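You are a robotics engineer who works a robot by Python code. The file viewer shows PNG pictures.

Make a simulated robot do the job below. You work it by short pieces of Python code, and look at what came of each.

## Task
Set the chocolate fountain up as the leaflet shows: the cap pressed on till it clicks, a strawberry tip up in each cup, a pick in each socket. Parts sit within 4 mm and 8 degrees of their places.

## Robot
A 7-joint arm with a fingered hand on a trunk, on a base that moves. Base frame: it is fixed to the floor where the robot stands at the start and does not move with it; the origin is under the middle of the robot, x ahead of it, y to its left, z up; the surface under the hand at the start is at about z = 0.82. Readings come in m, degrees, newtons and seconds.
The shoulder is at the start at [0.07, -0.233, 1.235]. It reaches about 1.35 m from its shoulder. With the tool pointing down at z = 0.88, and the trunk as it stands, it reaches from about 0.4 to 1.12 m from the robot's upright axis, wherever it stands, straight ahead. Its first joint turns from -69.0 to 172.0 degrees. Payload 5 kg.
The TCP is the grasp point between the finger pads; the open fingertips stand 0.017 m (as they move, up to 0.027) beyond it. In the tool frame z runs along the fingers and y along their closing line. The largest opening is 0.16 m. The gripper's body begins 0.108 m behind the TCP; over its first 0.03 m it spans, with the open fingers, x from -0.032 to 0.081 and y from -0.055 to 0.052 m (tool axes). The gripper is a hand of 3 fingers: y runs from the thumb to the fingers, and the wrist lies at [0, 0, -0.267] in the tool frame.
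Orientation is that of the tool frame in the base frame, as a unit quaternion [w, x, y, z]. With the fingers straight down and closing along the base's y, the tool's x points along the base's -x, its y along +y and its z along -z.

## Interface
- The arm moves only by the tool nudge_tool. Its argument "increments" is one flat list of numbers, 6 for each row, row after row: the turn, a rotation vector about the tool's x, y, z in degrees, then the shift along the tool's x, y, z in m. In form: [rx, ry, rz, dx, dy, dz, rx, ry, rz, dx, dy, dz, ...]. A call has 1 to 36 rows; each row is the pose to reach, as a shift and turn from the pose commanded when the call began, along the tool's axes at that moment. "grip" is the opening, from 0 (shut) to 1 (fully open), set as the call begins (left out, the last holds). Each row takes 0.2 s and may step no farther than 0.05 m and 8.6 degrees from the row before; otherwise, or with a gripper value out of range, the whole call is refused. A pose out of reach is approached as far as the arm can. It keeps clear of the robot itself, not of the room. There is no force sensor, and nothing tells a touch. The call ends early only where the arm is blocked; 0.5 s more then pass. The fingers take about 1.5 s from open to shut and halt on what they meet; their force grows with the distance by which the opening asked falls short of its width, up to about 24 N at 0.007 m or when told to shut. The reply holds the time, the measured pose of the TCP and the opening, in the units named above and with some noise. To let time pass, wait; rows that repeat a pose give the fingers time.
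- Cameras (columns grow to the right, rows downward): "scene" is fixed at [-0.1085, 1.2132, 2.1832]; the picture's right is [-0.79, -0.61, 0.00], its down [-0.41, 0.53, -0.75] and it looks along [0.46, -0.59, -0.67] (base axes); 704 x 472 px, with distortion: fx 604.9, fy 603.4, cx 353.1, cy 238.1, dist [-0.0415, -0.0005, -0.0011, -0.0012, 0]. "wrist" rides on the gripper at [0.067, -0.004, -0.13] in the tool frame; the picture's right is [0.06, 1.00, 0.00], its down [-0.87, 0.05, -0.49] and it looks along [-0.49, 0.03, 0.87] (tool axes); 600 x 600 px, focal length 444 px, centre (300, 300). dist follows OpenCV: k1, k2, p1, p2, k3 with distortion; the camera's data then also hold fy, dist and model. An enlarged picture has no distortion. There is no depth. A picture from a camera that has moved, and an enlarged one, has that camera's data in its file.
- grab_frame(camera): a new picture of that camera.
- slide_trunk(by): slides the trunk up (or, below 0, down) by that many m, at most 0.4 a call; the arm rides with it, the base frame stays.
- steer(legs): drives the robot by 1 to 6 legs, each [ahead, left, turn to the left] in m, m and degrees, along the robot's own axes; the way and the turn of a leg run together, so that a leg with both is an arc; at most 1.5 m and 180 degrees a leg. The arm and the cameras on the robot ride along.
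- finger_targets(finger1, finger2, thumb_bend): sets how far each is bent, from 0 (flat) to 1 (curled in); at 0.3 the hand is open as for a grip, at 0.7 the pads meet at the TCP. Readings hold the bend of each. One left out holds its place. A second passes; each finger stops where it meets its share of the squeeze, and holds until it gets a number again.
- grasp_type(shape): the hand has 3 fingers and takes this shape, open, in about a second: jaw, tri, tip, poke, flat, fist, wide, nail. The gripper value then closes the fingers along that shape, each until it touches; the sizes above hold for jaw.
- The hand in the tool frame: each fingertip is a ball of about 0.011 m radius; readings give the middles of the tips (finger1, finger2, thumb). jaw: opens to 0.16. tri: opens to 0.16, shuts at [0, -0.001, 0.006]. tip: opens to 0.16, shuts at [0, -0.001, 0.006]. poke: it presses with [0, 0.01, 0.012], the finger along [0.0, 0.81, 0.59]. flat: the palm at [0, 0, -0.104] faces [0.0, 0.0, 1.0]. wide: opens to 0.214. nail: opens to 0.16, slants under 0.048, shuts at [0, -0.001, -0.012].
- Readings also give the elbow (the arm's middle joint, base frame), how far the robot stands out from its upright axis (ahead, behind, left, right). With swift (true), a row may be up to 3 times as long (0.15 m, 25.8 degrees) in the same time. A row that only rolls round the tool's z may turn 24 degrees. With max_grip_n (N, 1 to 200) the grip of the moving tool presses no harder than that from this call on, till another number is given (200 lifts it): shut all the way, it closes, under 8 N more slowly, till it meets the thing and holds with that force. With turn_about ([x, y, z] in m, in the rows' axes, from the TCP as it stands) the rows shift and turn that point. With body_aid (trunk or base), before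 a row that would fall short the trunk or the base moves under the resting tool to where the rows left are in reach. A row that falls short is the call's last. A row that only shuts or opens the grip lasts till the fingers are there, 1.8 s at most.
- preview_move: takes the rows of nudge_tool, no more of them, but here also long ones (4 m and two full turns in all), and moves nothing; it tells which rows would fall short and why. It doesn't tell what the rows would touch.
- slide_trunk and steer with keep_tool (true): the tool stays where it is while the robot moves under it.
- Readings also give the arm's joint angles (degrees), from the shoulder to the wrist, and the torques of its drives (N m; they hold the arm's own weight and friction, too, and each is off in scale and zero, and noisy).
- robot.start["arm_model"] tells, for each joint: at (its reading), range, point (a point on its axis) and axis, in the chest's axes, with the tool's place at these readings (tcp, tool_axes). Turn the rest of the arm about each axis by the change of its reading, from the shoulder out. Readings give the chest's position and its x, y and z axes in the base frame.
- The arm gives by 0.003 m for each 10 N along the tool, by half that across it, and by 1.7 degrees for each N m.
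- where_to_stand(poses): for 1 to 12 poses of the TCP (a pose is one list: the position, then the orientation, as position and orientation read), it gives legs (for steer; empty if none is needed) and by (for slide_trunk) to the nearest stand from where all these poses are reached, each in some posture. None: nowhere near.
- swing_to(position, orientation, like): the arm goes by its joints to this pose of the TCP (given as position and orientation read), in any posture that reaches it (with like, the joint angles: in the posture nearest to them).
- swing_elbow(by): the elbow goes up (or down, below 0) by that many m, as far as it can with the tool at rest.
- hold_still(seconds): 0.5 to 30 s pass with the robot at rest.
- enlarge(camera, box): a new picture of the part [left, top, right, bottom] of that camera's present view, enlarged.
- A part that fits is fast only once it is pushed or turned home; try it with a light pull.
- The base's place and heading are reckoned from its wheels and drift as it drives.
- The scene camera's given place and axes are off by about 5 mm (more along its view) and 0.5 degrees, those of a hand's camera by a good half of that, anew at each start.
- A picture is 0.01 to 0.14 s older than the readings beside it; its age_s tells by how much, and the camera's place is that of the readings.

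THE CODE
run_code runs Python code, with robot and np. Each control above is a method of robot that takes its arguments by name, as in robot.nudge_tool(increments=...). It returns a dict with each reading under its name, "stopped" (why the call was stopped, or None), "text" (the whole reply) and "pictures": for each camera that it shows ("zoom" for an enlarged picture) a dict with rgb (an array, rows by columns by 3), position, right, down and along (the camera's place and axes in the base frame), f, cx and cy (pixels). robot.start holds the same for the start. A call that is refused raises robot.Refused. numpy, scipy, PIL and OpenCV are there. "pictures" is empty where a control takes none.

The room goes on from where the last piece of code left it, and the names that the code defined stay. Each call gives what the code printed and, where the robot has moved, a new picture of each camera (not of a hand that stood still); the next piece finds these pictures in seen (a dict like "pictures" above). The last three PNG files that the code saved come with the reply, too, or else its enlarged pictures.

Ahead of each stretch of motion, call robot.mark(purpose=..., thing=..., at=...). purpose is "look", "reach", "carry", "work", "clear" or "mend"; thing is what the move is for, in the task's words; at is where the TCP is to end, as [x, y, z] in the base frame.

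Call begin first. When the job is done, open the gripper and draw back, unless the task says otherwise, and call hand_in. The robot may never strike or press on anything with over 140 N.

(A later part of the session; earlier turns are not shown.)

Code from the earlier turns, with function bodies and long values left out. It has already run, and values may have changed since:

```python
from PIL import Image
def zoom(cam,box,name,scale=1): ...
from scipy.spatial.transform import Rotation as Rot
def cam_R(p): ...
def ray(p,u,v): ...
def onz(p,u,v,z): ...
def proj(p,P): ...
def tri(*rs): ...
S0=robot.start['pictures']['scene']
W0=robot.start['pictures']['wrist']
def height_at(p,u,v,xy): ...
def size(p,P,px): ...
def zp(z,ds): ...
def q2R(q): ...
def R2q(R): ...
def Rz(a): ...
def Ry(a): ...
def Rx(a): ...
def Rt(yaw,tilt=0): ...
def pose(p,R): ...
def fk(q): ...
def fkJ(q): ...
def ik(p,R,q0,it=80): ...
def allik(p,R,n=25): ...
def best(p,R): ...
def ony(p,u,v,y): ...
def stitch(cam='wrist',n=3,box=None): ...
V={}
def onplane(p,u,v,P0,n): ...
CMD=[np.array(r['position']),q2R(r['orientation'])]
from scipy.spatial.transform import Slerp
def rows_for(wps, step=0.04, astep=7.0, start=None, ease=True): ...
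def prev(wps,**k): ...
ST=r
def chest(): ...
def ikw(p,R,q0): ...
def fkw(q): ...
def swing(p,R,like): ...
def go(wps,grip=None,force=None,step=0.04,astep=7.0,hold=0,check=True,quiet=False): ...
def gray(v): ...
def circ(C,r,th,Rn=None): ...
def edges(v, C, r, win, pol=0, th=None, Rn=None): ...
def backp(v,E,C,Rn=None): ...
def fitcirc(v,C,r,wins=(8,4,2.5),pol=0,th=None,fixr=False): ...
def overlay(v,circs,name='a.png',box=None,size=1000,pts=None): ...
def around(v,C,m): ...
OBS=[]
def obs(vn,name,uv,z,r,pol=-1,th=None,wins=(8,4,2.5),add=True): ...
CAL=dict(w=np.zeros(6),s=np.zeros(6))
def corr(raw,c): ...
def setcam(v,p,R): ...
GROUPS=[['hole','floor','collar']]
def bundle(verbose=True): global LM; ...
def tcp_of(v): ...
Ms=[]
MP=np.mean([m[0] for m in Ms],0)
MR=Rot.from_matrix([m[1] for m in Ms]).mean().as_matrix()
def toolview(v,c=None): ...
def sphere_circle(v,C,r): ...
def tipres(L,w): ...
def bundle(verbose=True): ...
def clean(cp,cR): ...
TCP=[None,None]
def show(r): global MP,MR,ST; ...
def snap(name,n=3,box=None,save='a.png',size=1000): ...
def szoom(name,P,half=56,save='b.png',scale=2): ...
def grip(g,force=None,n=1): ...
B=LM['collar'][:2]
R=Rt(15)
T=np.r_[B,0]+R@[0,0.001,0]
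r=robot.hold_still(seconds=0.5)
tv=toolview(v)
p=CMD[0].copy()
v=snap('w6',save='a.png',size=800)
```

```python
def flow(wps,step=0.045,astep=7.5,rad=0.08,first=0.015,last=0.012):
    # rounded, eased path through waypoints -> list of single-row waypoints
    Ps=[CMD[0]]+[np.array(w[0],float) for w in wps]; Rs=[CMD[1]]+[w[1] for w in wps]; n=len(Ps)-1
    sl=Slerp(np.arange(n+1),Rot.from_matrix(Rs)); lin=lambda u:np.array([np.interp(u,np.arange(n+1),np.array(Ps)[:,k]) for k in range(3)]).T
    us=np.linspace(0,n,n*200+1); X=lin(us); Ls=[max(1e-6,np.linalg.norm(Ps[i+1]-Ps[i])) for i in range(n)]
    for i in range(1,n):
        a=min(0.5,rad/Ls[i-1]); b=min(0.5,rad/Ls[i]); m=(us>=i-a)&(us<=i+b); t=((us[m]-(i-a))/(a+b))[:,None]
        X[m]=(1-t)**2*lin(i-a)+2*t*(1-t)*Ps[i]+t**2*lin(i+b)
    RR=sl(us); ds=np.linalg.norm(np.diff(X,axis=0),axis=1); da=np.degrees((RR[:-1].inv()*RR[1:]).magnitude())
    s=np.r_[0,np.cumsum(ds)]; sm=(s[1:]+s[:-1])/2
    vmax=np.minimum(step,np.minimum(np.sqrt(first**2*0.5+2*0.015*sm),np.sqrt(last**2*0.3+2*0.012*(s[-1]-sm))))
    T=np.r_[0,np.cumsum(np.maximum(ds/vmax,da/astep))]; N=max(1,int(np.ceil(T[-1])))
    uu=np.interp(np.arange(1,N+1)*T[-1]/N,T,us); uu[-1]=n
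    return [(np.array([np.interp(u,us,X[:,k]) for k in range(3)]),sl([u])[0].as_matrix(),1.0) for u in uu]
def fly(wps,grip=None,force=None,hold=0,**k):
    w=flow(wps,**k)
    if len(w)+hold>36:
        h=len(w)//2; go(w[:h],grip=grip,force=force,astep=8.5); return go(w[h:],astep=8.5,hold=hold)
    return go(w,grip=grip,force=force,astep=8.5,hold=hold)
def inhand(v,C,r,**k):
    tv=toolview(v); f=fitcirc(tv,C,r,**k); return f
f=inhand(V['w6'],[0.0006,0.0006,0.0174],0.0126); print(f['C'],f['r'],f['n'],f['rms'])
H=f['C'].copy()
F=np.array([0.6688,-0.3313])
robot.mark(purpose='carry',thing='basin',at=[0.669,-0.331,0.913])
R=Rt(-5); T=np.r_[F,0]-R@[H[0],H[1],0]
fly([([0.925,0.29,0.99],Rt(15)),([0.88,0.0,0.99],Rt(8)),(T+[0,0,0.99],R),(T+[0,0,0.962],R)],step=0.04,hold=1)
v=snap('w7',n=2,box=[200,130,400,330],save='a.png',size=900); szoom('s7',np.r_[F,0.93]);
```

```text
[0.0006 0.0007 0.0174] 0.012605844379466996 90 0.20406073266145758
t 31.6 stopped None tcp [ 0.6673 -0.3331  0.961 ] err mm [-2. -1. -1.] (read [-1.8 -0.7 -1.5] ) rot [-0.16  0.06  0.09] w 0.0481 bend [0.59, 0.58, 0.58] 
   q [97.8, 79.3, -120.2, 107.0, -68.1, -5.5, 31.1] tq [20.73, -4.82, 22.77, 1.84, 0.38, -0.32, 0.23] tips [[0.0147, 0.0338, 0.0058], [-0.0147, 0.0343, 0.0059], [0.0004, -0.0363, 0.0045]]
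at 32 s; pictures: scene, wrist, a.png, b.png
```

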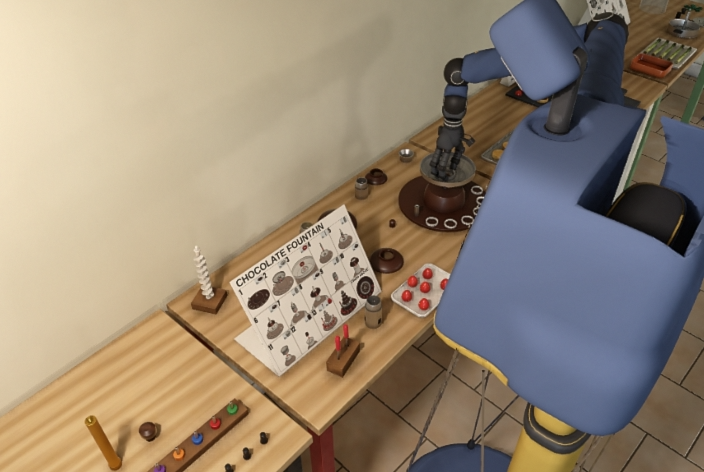

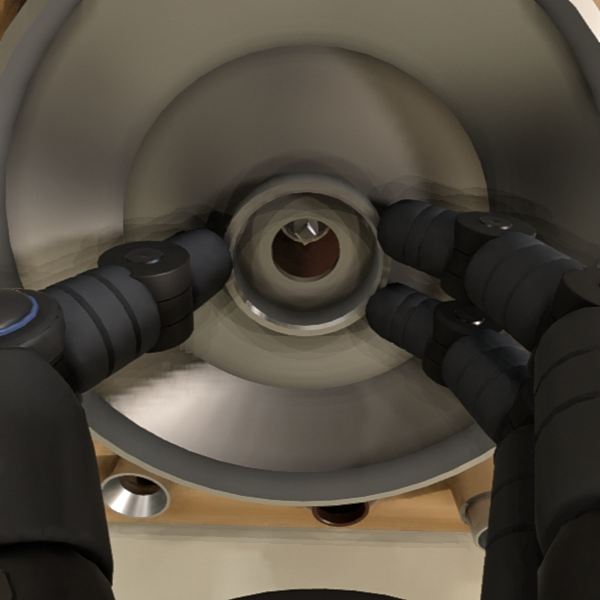

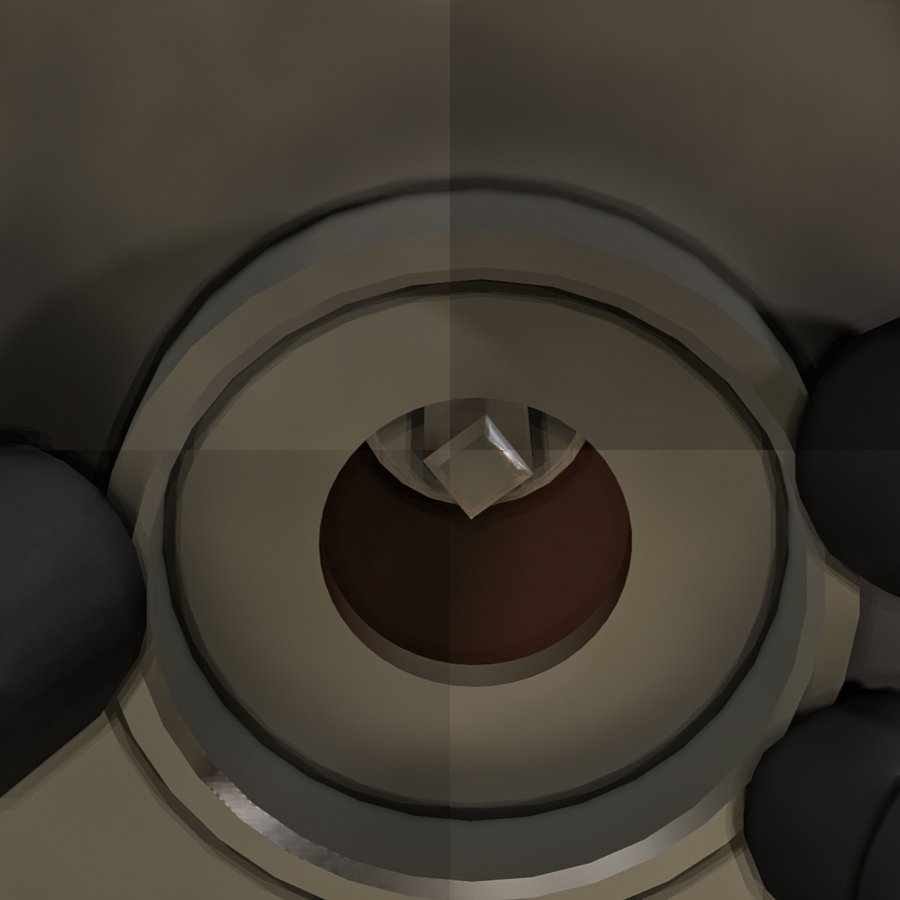

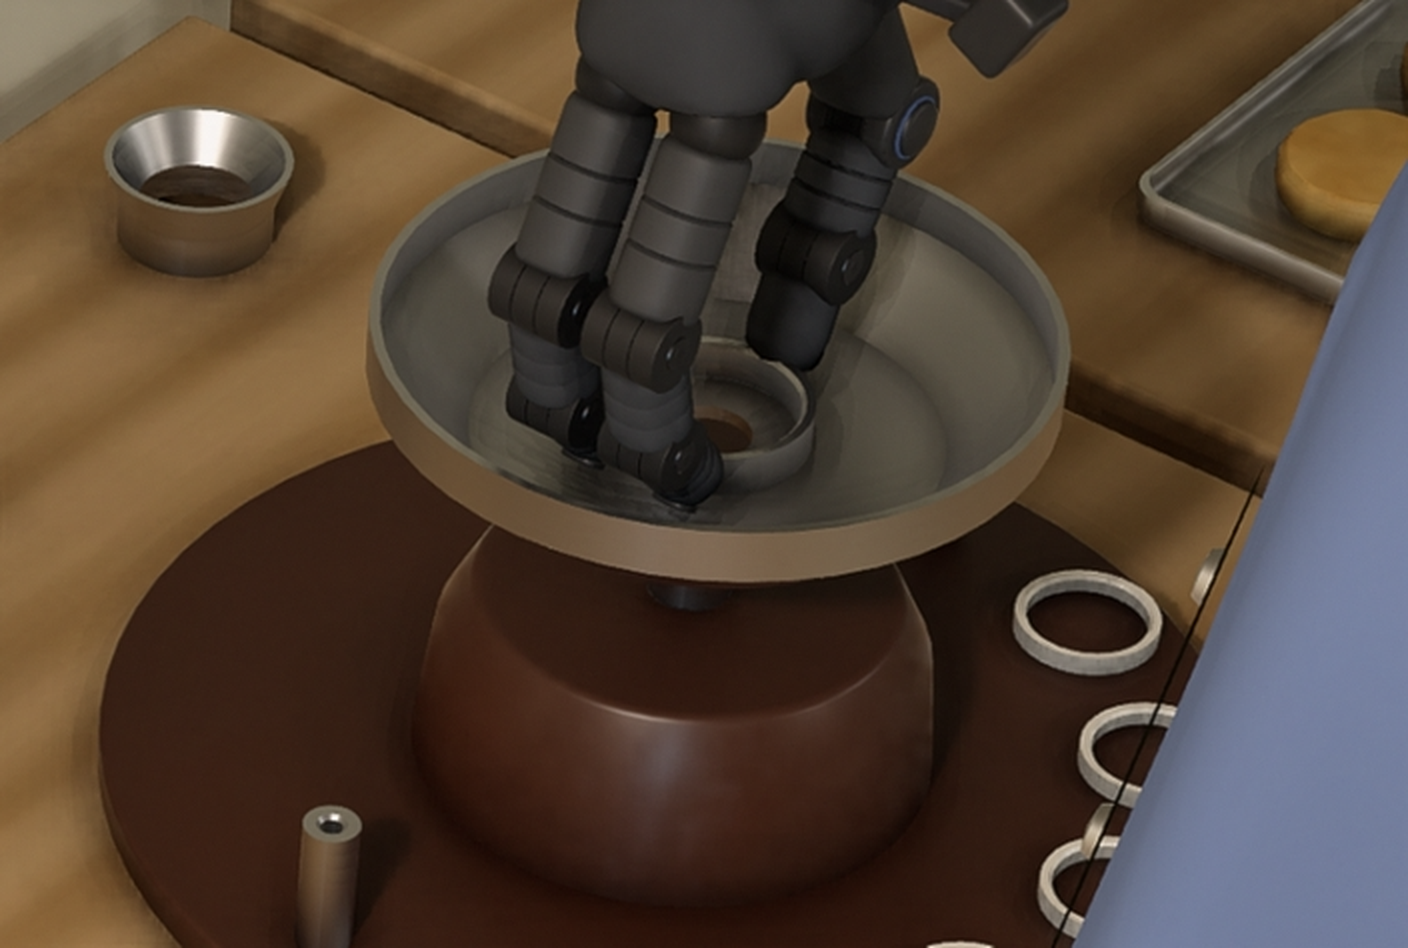

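```python
v=V['w7']; cs=np.array([(424,463),(485,415),(535,470),(472,519)])*4/3
print(tri(ray(v,*cs.mean(0)),ray(V['w1'],656,415),ray(V['sA'],320.5,246)))
Q=np.array([onz(v,*c,0.927) for c in cs]); print(Q,Q.mean(0))
E=np.roll(Q,-1,0)-Q; print(np.linalg.norm(E,axis=1),np.degrees(np.arctan2(E[:,1],E[:,0]))%90)
f=inhand(v,H,0.0126); print(f['C'],f['r'],f['n'],f['rms']); hw=TCP[0]+TCP[1]@f['C']; print('hole',hw)
d=Q.mean(0)[:2]-hw[:2]; print(d)
T=np.r_[CMD[0][:2]+d,0]
go([(T+[0,0,0.931],R,0.012)],hold=1)
v=snap('w8',n=1,box=[250,195,360,305],save='a.png',size=900)
```

```text
(array([ 0.6685, -0.3319,  0.9264]), [0.0018708060112057972, 0.0005203547747369773, 0.001368674373820233])
[[ 0.6658 -0.3369  0.927 ]
 [ 0.6615 -0.3315  0.927 ]
 [ 0.6666 -0.3272  0.927 ]
 [ 0.6711 -0.3327  0.927 ]] [ 0.6663 -0.3321  0.927 ]
[0.0069 0.0067 0.0072 0.0068] [38.5149 40.0972 38.8894 37.5829]
[0.0006 0.0006 0.0174] 0.012577463666141044 90 0.18998551670648584
hole [ 0.6667 -0.3325  0.9436]
[-0.0005  0.0004]
t 32.8 stopped None tcp [ 0.6668 -0.3309  0.9306] err mm [-2.   0.8 -0.4] (read [-2.3  0.2 -1.5] ) rot [-0.19  0.18  0.12] w 0.0481 bend [0.59, 0.58, 0.58] 
   q [94.6, 78.2, -120.7, 105.6, -64.6, -6.4, 30.7] tq [21.15, -2.13, 22.17, 2.12, 0.47, -0.28, 0.14] tips [[0.0147, 0.0338, 0.0058], [-0.0147, 0.0343, 0.0059], [0.0004, -0.0363, 0.0045]]
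at 33 s; pictures: scene, wrist, a.png
```

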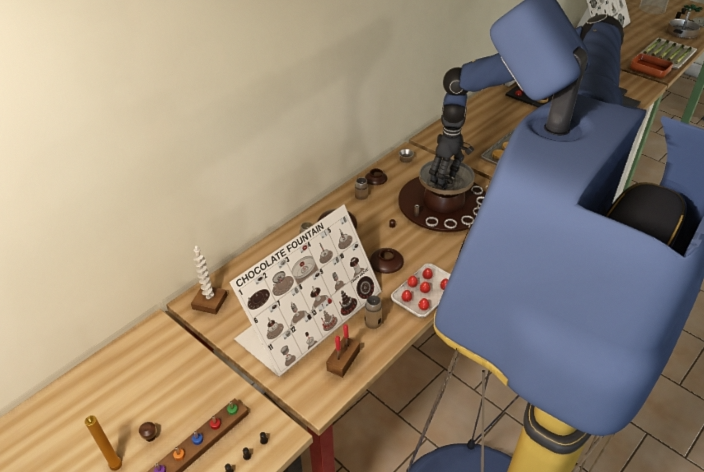

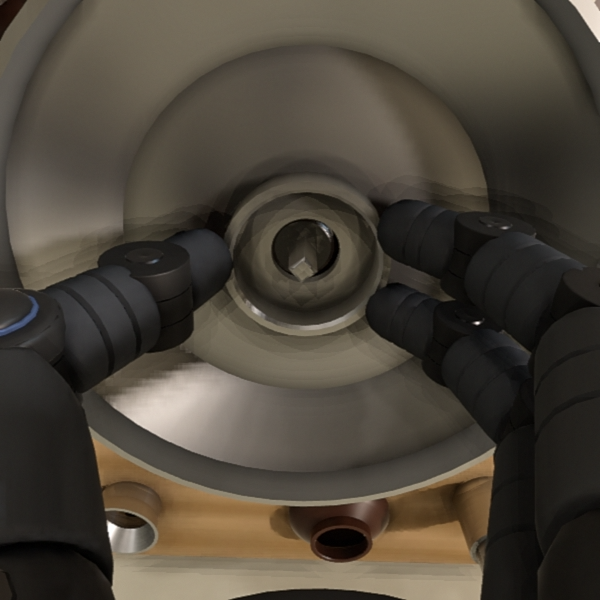

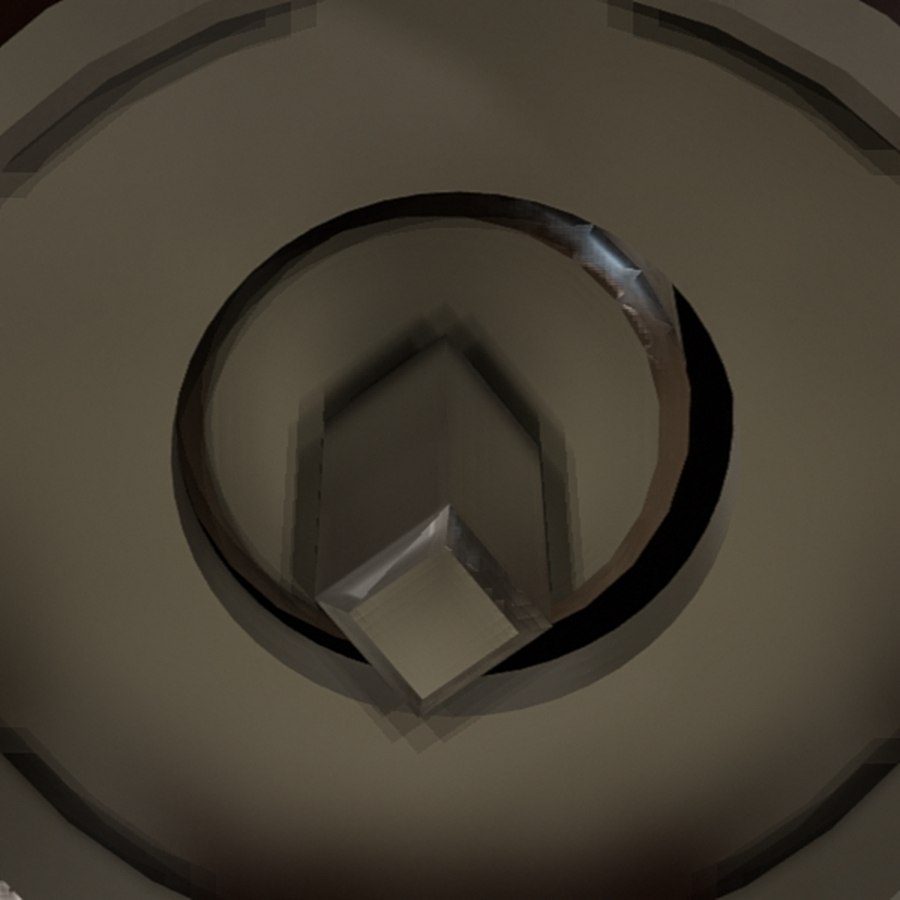

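```python
v=V['w8']; cs=np.array([(316,601),(448,506),(553,626),(420,716)])*2/3
Q=np.array([onz(v,*c,0.926) for c in cs]); print(Q.mean(0)); E=np.roll(Q,-1,0)-Q; print(np.linalg.norm(E,axis=1),np.degrees(np.arctan2(E[:,1],E[:,0]))%90)
print('pin foot',onz(v,432*2/3,432*2/3,0.9065))
f=inhand(v,H,0.0126,wins=(10,5,3)); hw=TCP[0]+TCP[1]@f['C']; print('hole',hw,f['r'],f['n'])
d=(Q.mean(0)[:2]+onz(v,432*2/3,432*2/3,0.9065)[:2])/2-hw[:2]; print(d)
T=np.r_[CMD[0][:2]+d*0.9,0]
go([(T+[0,0,0.9295],R,0.012),(T+[0,0,0.914],R,0.004)],hold=1)
v=snap('w9',n=1,box=[250,195,360,305],save='a.png',size=700); szoom('s9',np.r_[F,0.90]);
```

```text
[ 0.6674 -0.3312  0.926 ]
[0.0069 0.007  0.0069 0.0069] [37.136  37.8535 36.2291 37.7718]
pin foot [ 0.6675 -0.3313  0.9065]
hole [ 0.6662 -0.3302  0.9132] 0.012579927235680303 79
[ 0.0012 -0.001 ]
t 34.2 stopped None tcp [ 0.6689 -0.3318  0.9134] err mm [-1.1  0.8 -0.6] (read [-1.  -0.  -0.2] ) rot [-0.14  0.09  0.07] w 0.0479 bend [0.59, 0.59, 0.58] 
   q [92.9, 77.4, -120.9, 104.5, -62.7, -6.6, 30.2] tq [21.03, -2.13, 21.75, 1.23, 0.85, -0.51, 0.18] tips [[0.0147, 0.0338, 0.0058], [-0.0147, 0.0343, 0.0059], [0.0004, -0.0363, 0.0045]]
at 34 s; pictures: scene, wrist, a.png, b.png
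```

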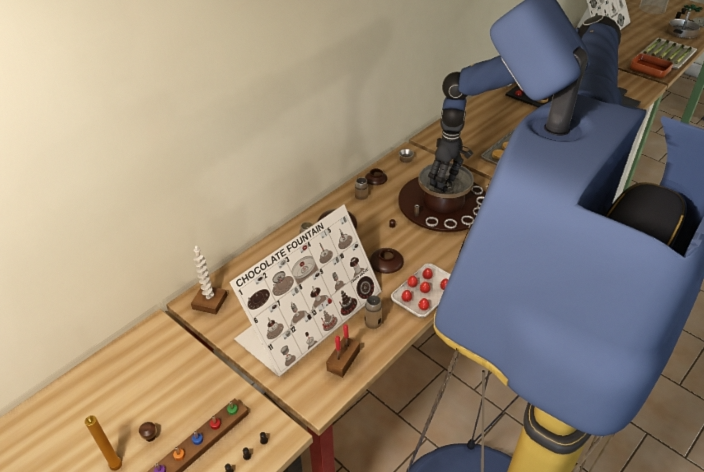

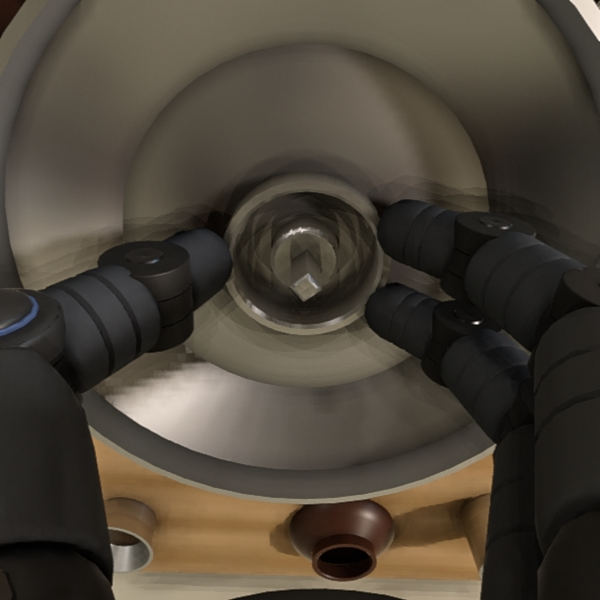

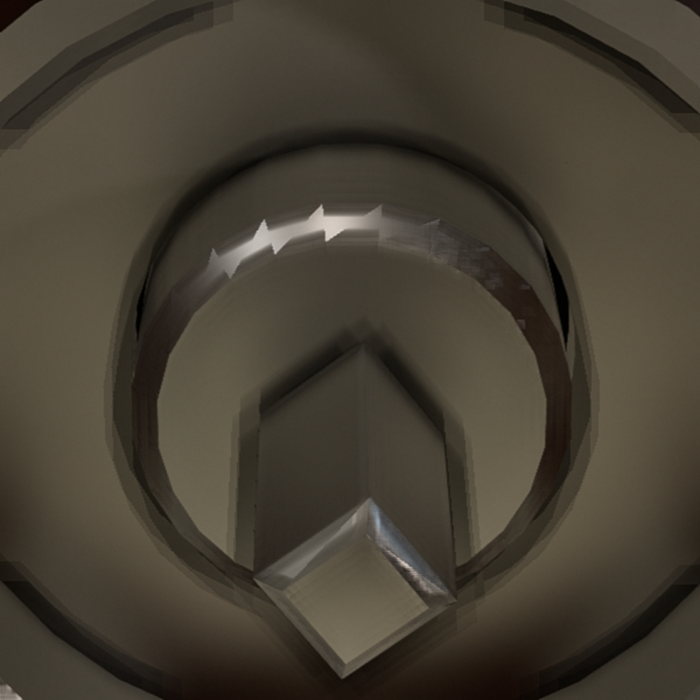

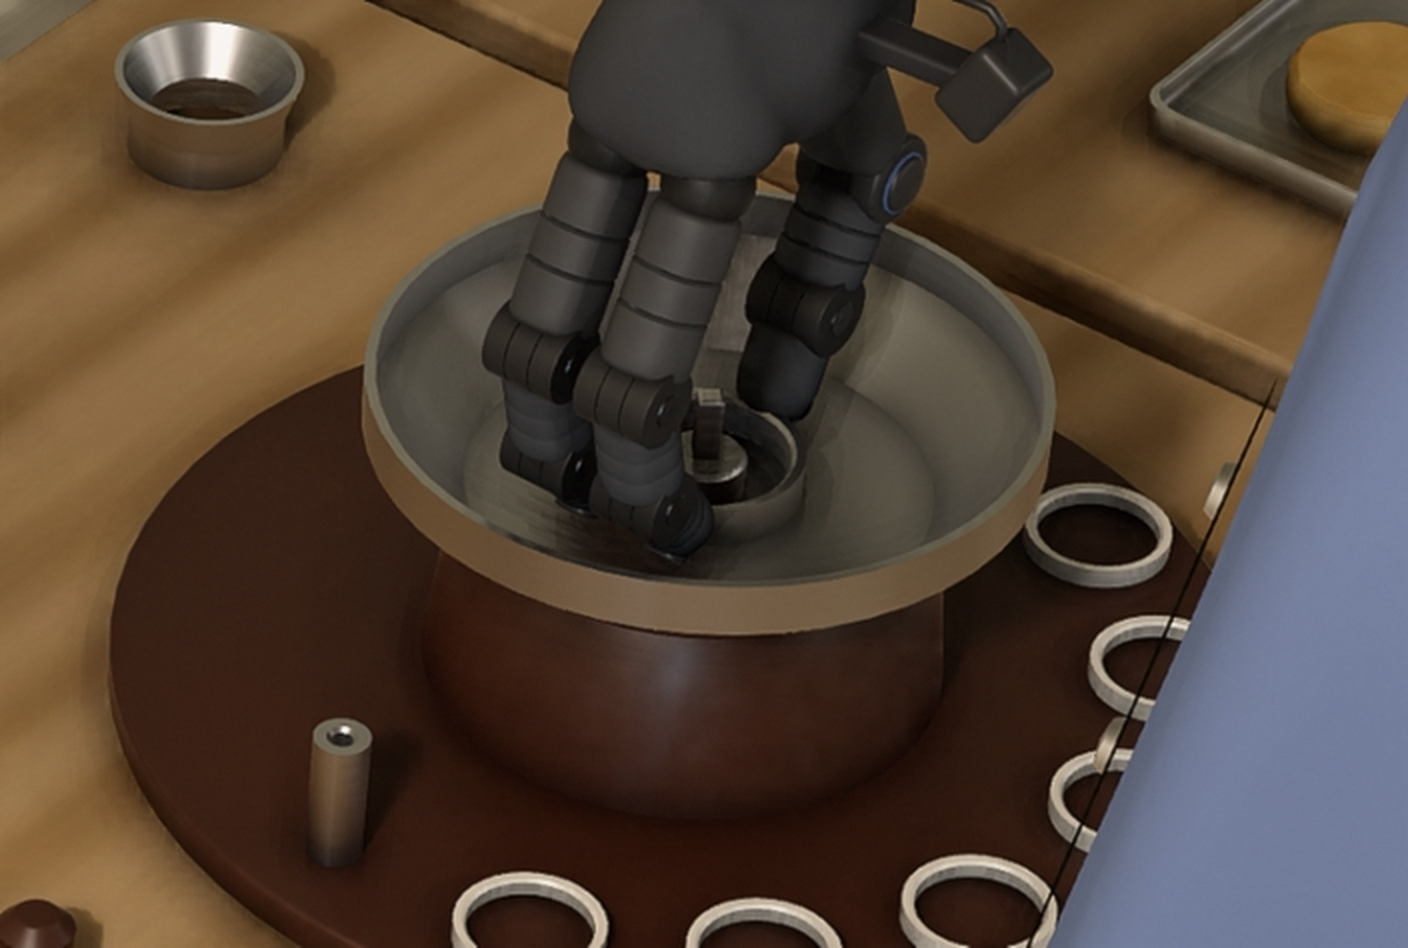

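```python
go([(T+[0,0,0.9115],R,0.003)],hold=1)
f=inhand(snap('w10',n=2,box=[100,20,500,420],save=None),[0.0006,0.0006,0.0174],0.065,wins=(8,4,3)); print(f['C'],f['r'],f['n'])
f=inhand(V['w6'],[0.0006,0.0006,0.0174],0.065,wins=(8,4,3)); print(f['C'],f['r'],f['n'])
robot.mark(purpose='clear',thing='basin',at=[0.669,-0.331,1.02])
grip(0.5,n=3)
fly([(T+[0,0,0.97],R),(T+[-0.02,0.0,1.03],R)])
v=snap('w11',save='a.png'); szoom('s11',np.r_[F,0.90])
print(onz(V['s3'],1087/2,214/2,0.830))
```

```text
t 34.7 stopped None tcp [ 0.6686 -0.3332  0.9136] err mm [-1.3 -0.6  2.1] (read [-0.4 -0.2  1. ] ) rot [-0.1   0.07  0.05] w 0.0485 bend [0.59, 0.59, 0.58] 
   q [92.7, 77.3, -120.9, 104.4, -62.5, -6.6, 30.1] tq [20.13, -2.52, 21.28, 0.97, 1.21, -0.56, 0.13] tips [[0.0147, 0.0338, 0.0058], [-0.0147, 0.0343, 0.0059], [0.0004, -0.0363, 0.0045]]
[0.0008 0.0006 0.0174] 0.06508687186195003 49
[0.0005 0.0007 0.0174] 0.06527506858799538 47
t 36.6 stopped None tcp [ 0.6696 -0.3307  0.912 ] err mm [-0.3  1.9  0.5] (read [-0.6  0.9 -0.4] ) rot [ 0.16  0.02 -0.02] w 0.0847 bend [0.48, 0.48, 0.5] 
   q [92.6, 77.4, -120.8, 104.2, -62.3, -6.3, 30.0] tq [18.45, 0.31, 18.84, 0.98, 0.07, -0.64, 0.13] tips [[0.0146, 0.0552, 0.0062], [-0.0148, 0.0554, 0.006], [-0.0005, -0.0531, 0.0055]]
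t 38.1 stopped None tcp [ 0.6489 -0.333   1.0298] err mm [-1.1 -0.5 -0.2] (read [-0.6 -0.   0. ] ) rot [-0.29  0.03  0.07] w 0.0794 bend [0.5, 0.5, 0.5] 
   q [101.1, 83.4, -114.6, 111.7, -77.0, -4.3, 32.4] tq [16.4, -8.68, 21.95, 1.42, 0.38, -0.2, 0.19] tips [[0.0153, 0.0502, 0.0055], [-0.0156, 0.0512, 0.0074], [-0.0008, -0.052, 0.0053]]
[ 0.4496 -0.1502  0.83  ]
at 38 s; pictures: scene, wrist, a.png, b.png
```

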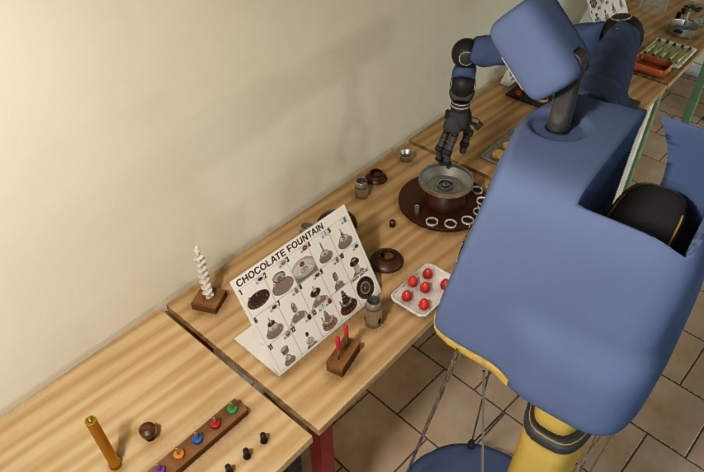

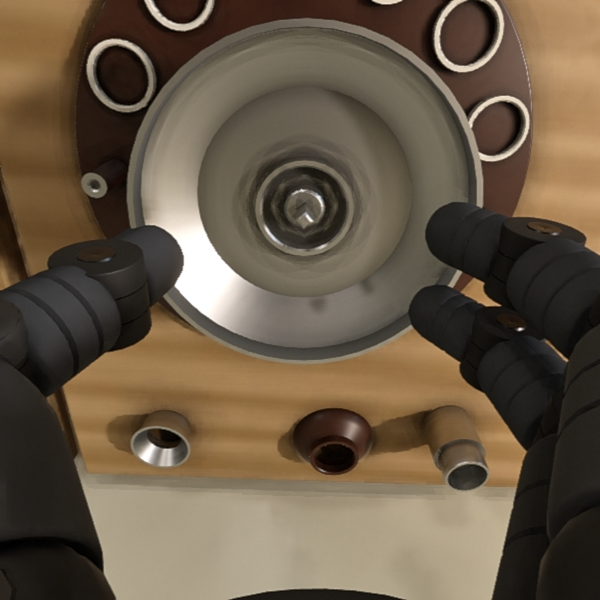

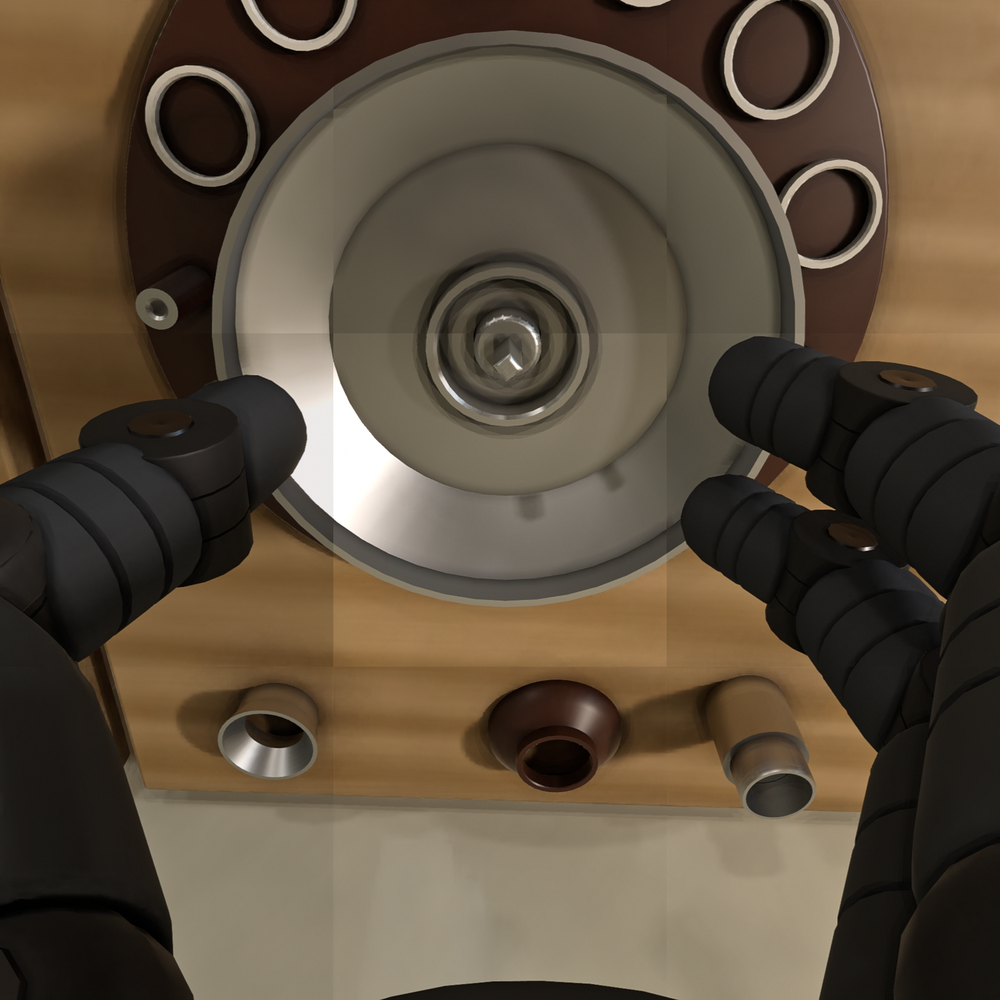

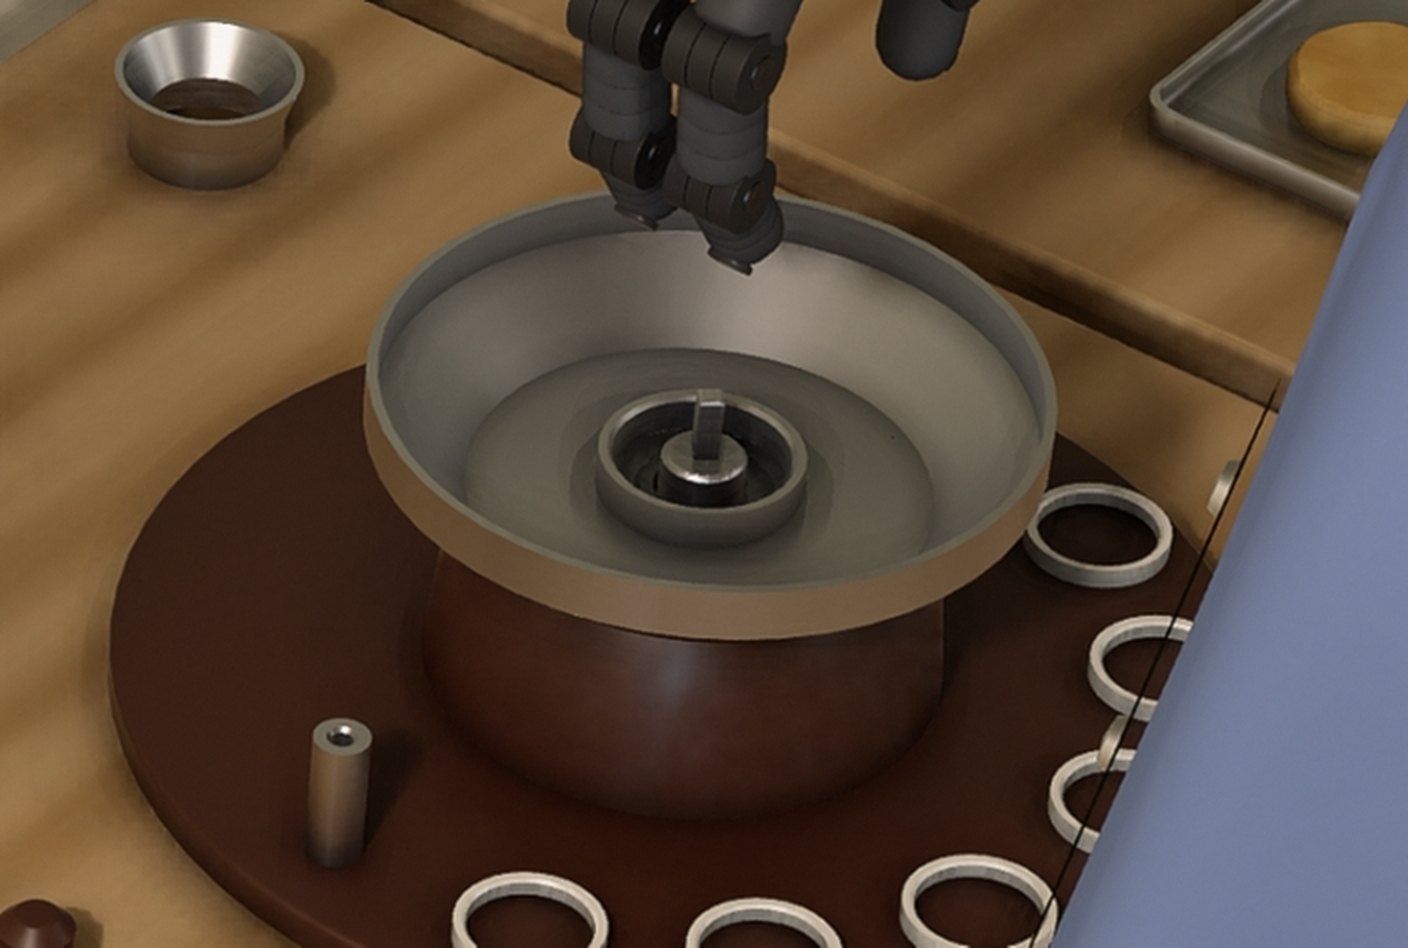

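```python
def obsL(vn,name,**k):
    L=LM[name]; return obs(vn,name,L[:3],0,L[3],**k)
obsL('w11','crown');obsL('w11','tubeA');obsL('w11','sockR')
obs('w11','collar2',[0.668,-0.3315,0.9065],0,0.0288,wins=(6,3)); obs('w11','floor2',[0.668,-0.3315,0.8945],0,0.065,pol=0,wins=(6,3))
obs('s11','collar2',[0.668,-0.3315,0.9065],0,0.0288,pol=0,wins=(2.5,2))
OBS[:]=[o for o in OBS if not(o['name']=='boss' and o['v']=='sA')]
GROUPS.append(['collar2','floor2','boss'])
SIGV=np.r_[[0.0008]*3,[0.0004]*3]
bundle()
robot.mark(purpose='reach',thing='seal ring',at=[0.45,-0.15,0.838])
R=Rt(-5)
fly([([0.50,-0.19,1.0],R),([0.452,-0.152,0.91],R)],grip=0.38)
v=snap('w12',save='a.png')
```

```text
w11 crown [ 0.9286 -0.4802  0.8496] 0.02956 90 0.23
w11 tubeA [ 0.9267 -0.1886  0.8892] 0.01961 43 0.27
w11 sockR [ 0.6591 -0.4689  0.875 ] 0.00807 90 0.12
w11 collar2 [ 0.668  -0.3327  0.9065] 0.02899 89 0.32
w11 floor2 [ 0.668  -0.3328  0.8945] 0.06551 80 0.4
s11 collar2 [ 0.6701 -0.3325  0.9065] 0.02896 83 0.2
cost 16.5 wrist deg [-0.18  0.01 -0.1 ] +- [0.09 0.08 0.07] mm [-1.1  1.  -0.8] +- [0.4 0.4 0.6]
scene [-0.24 -0.05  0.51] [6.7 2.5 0.4]
   bigneck [ 0.8999 -0.0104  0.8564  0.0248] [20.5  7.4 44.9  2.5]
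   boss [ 0.668  -0.3323  0.9032  0.0121] [0.7 0.5 1.6 0.1]
   collar [0.9254 0.3019 0.8363 0.0289] [0.5 0.5 0.9 0.1]
   collar2 [ 0.668  -0.3323  0.9066  0.0289] [0.7 0.5 1.  0.1]
   crown [ 0.9286 -0.4801  0.8487  0.0296] [1.2 0.9 1.2 0.1]
   floor [0.9254 0.3019 0.8247 0.0651] [0.5 0.5 0.9 0.2]
   floor2 [ 0.668  -0.3323  0.8947  0.0654] [0.7 0.5 1.1 0.3]
   hole [0.9254 0.3019 0.8244 0.0126] [0.5 0.5 1.  0.1]
   midneck [0.6583 0.0381 0.8508 0.025 ] [0.6 0.5 1.  0.1]
   sockL [ 0.6997 -0.1998  0.8741  0.0081] [0.7 0.5 1.  0.1]
   sockR [ 0.6591 -0.4683  0.8741  0.0081] [0.8 0.8 1.  0.1]
   tubeA [ 0.9287 -0.188   0.8881  0.0197] [0.7 0.5 0.7 0.1]
   tubeB [0.9239 0.1173 0.888  0.0197] [0.5 0.5 0.7 0.1]
t 41.2 stopped None tcp [ 0.4513 -0.1511  0.908 ] err mm [-0.7  0.9 -2. ] (read [ 1.4  0.2 -0.9] ) rot [-0.12  0.16  0.1 ] w 0.0615 bend [0.55, 0.55, 0.54] 
   q [81.9, 81.8, -121.4, 136.0, -61.5, -28.4, 52.2] tq [9.61, 6.54, 14.83, 7.67, 0.3, -0.19, 0.25] tips [[0.015, 0.0408, 0.006], [-0.0151, 0.041, 0.006], [0.0004, -0.0413, 0.0041]]
at 41 s; pictures: scene, wrist, a.png
```

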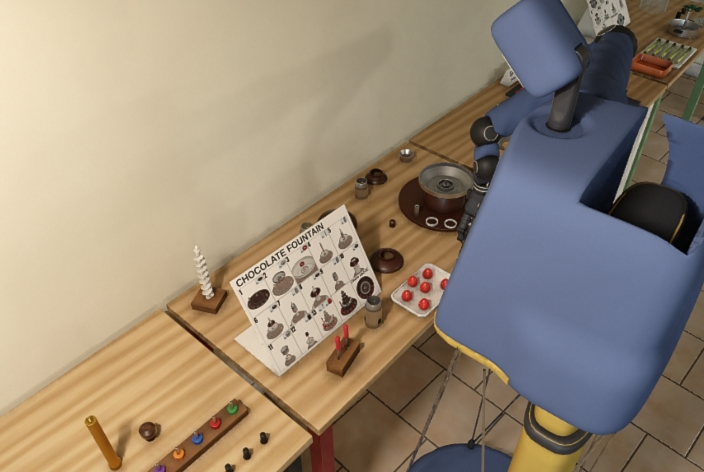

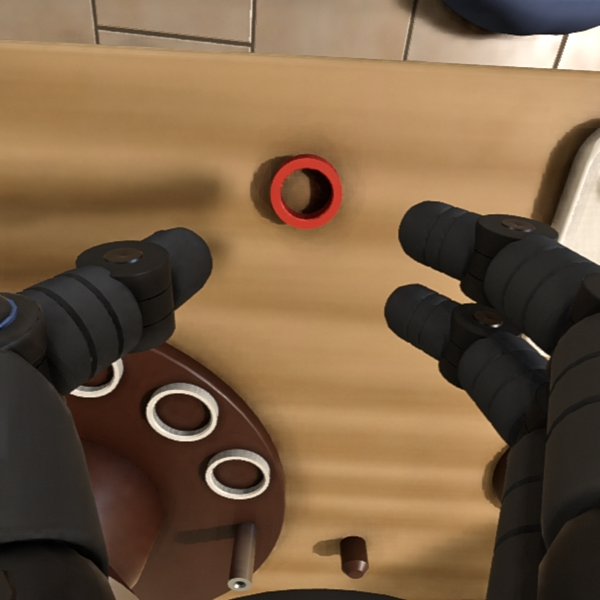

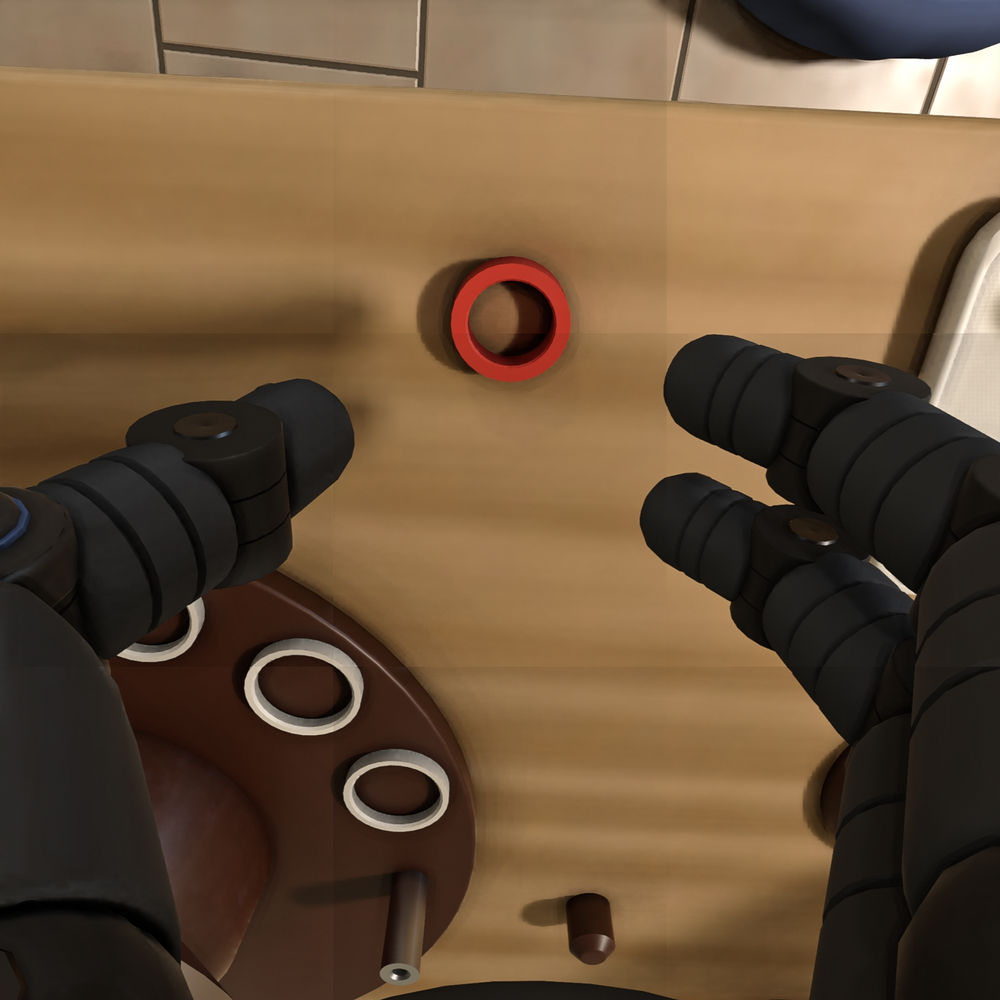

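```python
obs('w12','sockL',(720,1754),0.874,0.0081,wins=(4,2.5))
near=np.radians(np.arange(100,260,4.)); far=np.radians(np.arange(-95,85,4.))
obs('w12','ring',(920,580),0.830,0.018,pol=0,wins=(5,3),th=np.radians(np.arange(-110,100,3.)))
obs('s3','ring',(1087/2,214/2),0.830,0.018,pol=0,wins=(2,1.5),th=np.radians(np.arange(-150,50,4.)))
bundle()
L=LM['ring']
fi=fitcirc(V['w12'],L[:3],0.0128,wins=(4,3),th=near); print('inner',fi['C'],fi['r'],fi['n'])
for zb in (0.818,0.820,0.822):
    fb=fitcirc(V['w12'],[L[0],L[1],zb],L[3],wins=(4,3),th=np.radians(np.arange(120,240,3.)),fixr=True); print(zb,fb['C'],fb['n'])
overlay(V['w12'],[(L[:3],L[3]),(L[:3],fi['r']),([L[0],L[1],0.820],L[3])],'a.png',box=around(V['w12'],L[:3],0.03),size=800)
overlay(V['s3'],[(L[:3],L[3]),([L[0],L[1],0.820],L[3])],'b.png',box=around(V['s3'],L[:3],0.035),size=600);
```

```text
w12 sockL [ 0.6976 -0.1981  0.874 ] 0.00799 85 0.25
w12 ring [ 0.447  -0.1494  0.83  ] 0.01713 70 0.18
s3 ring [ 0.4478 -0.1506  0.83  ] 0.01719 49 0.19
cost 19.3 wrist deg [-0.19  0.02 -0.05] +- [0.08 0.08 0.06] mm [-1.2  1.1 -0.7] +- [0.4 0.4 0.6]
scene [-0.19 -0.08  0.59] [7.3 4.4 0.3]
   bigneck [ 0.9    -0.0103  0.8565  0.0248] [20.5  7.4 44.9  2.5]
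   boss [ 0.668  -0.3321  0.9026  0.0121] [0.6 0.5 1.6 0.1]
   collar [0.9257 0.302  0.8364 0.0289] [0.5 0.4 0.9 0.1]
   collar2 [ 0.6681 -0.3321  0.906   0.029 ] [0.6 0.5 0.9 0.1]
   crown [ 0.9285 -0.48    0.8484  0.0296] [1.1 0.8 1.1 0.1]
   floor [0.9256 0.302  0.8248 0.0651] [0.5 0.5 0.9 0.2]
   floor2 [ 0.6681 -0.3321  0.8941  0.0655] [0.6 0.5 1.1 0.2]
   hole [0.9257 0.302  0.8245 0.0126] [0.5 0.5 1.  0.1]
   midneck [0.6585 0.0385 0.8503 0.025 ] [0.6 0.5 0.9 0.1]
   ring [ 0.4477 -0.15    0.8291  0.0172] [0.6 0.5 1.3 0.1]
   sockL [ 0.6999 -0.1994  0.8734  0.0081] [0.6 0.5 0.8 0.1]
   sockR [ 0.659  -0.4683  0.8734  0.0081] [0.7 0.7 0.8 0.1]
   tubeA [ 0.9287 -0.1879  0.888   0.0197] [0.7 0.5 0.7 0.1]
   tubeB [0.9241 0.1175 0.888  0.0197] [0.5 0.5 0.7 0.1]
inner [ 0.448  -0.1497  0.8291] 0.012867823468047641 36
0.818 [ 0.448 -0.15   0.818] 38
0.82 [ 0.4476 -0.15    0.82  ] 38
0.822 [ 0.4473 -0.15    0.822 ] 38
at 41 s; pictures: a.png, b.png
```

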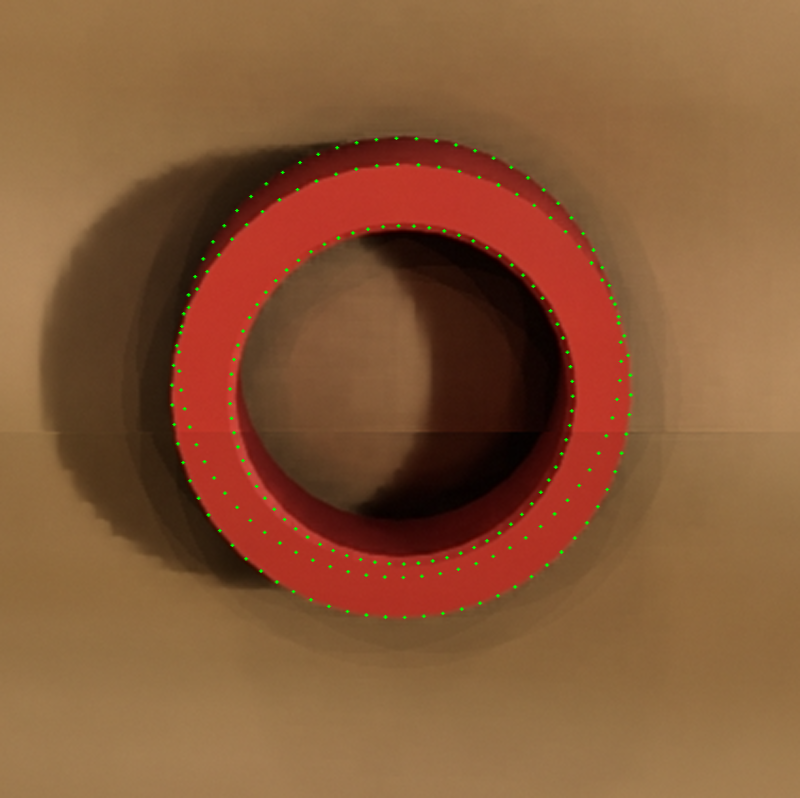

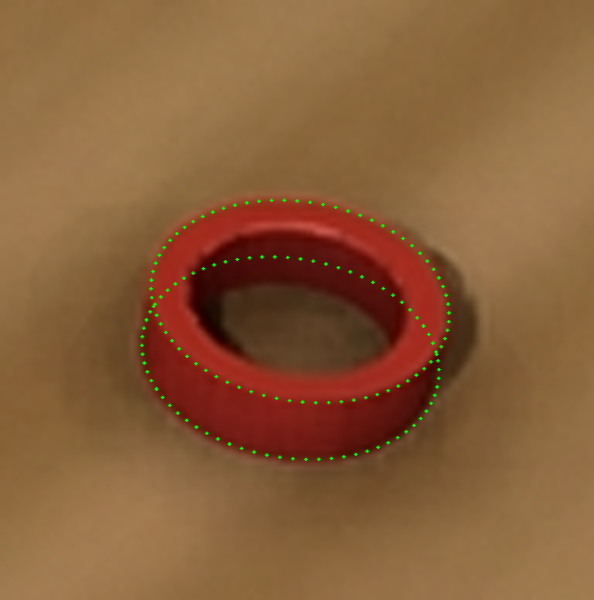

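```python
def vtcp(v):
    # TCP pose belonging to the (adjusted) camera pose of view v
    p,Rc=corr((MP,MR),CAL['w']); Rw=Rot.from_matrix(cam_R(v)).as_matrix().T@Rc; return v['position']-Rw@p,Rw
tp,tR=vtcp(V['w12']); off=tp-V['w12']['cmd'][0]; print('actual-cmd',off)
L=LM['ring']; T=np.r_[L[:2],L[2]+0.0028+0.006]+R@[0,-0.0015,0]-off
print(T)
go([(T+[0,0,0.02],R,0.03),(T,R,0.01)],grip=0.33,hold=1)
v=snap('w13',n=2,box=[150,120,450,420],save=None)
f=inhand(v,[0,0,0.0088],0.0172,wins=(25,8,4),th=np.radians(np.arange(0,360,4.))); print(f['C'],f['r'],f['n'])
tv=toolview(v); overlay(tv,[(f['C'],f['r'])],'a.png',size=900);
```

```text
actual-cmd [-0.0005  0.0003 -0.0018]
[ 0.4481 -0.1518  0.8397]
t 42.5 stopped None tcp [ 0.4485 -0.1527  0.8396] err mm [ 0.4 -0.9 -0.2] (read [ 1.  -0.2 -0.8] ) rot [-0.18  0.11 -0.02] w 0.052 bend [0.57, 0.57, 0.57] 
   q [74.3, 78.1, -123.1, 130.1, -51.3, -31.9, 46.5] tq [10.72, 12.56, 13.73, 7.89, 0.46, -0.25, 0.22] tips [[0.0147, 0.0375, 0.0062], [-0.0151, 0.0361, 0.0069], [-0.0001, -0.0382, 0.0053]]
[0.0003 0.0021 0.0088] 0.01720725636171777 74
at 43 s; pictures: scene, wrist, a.png
```

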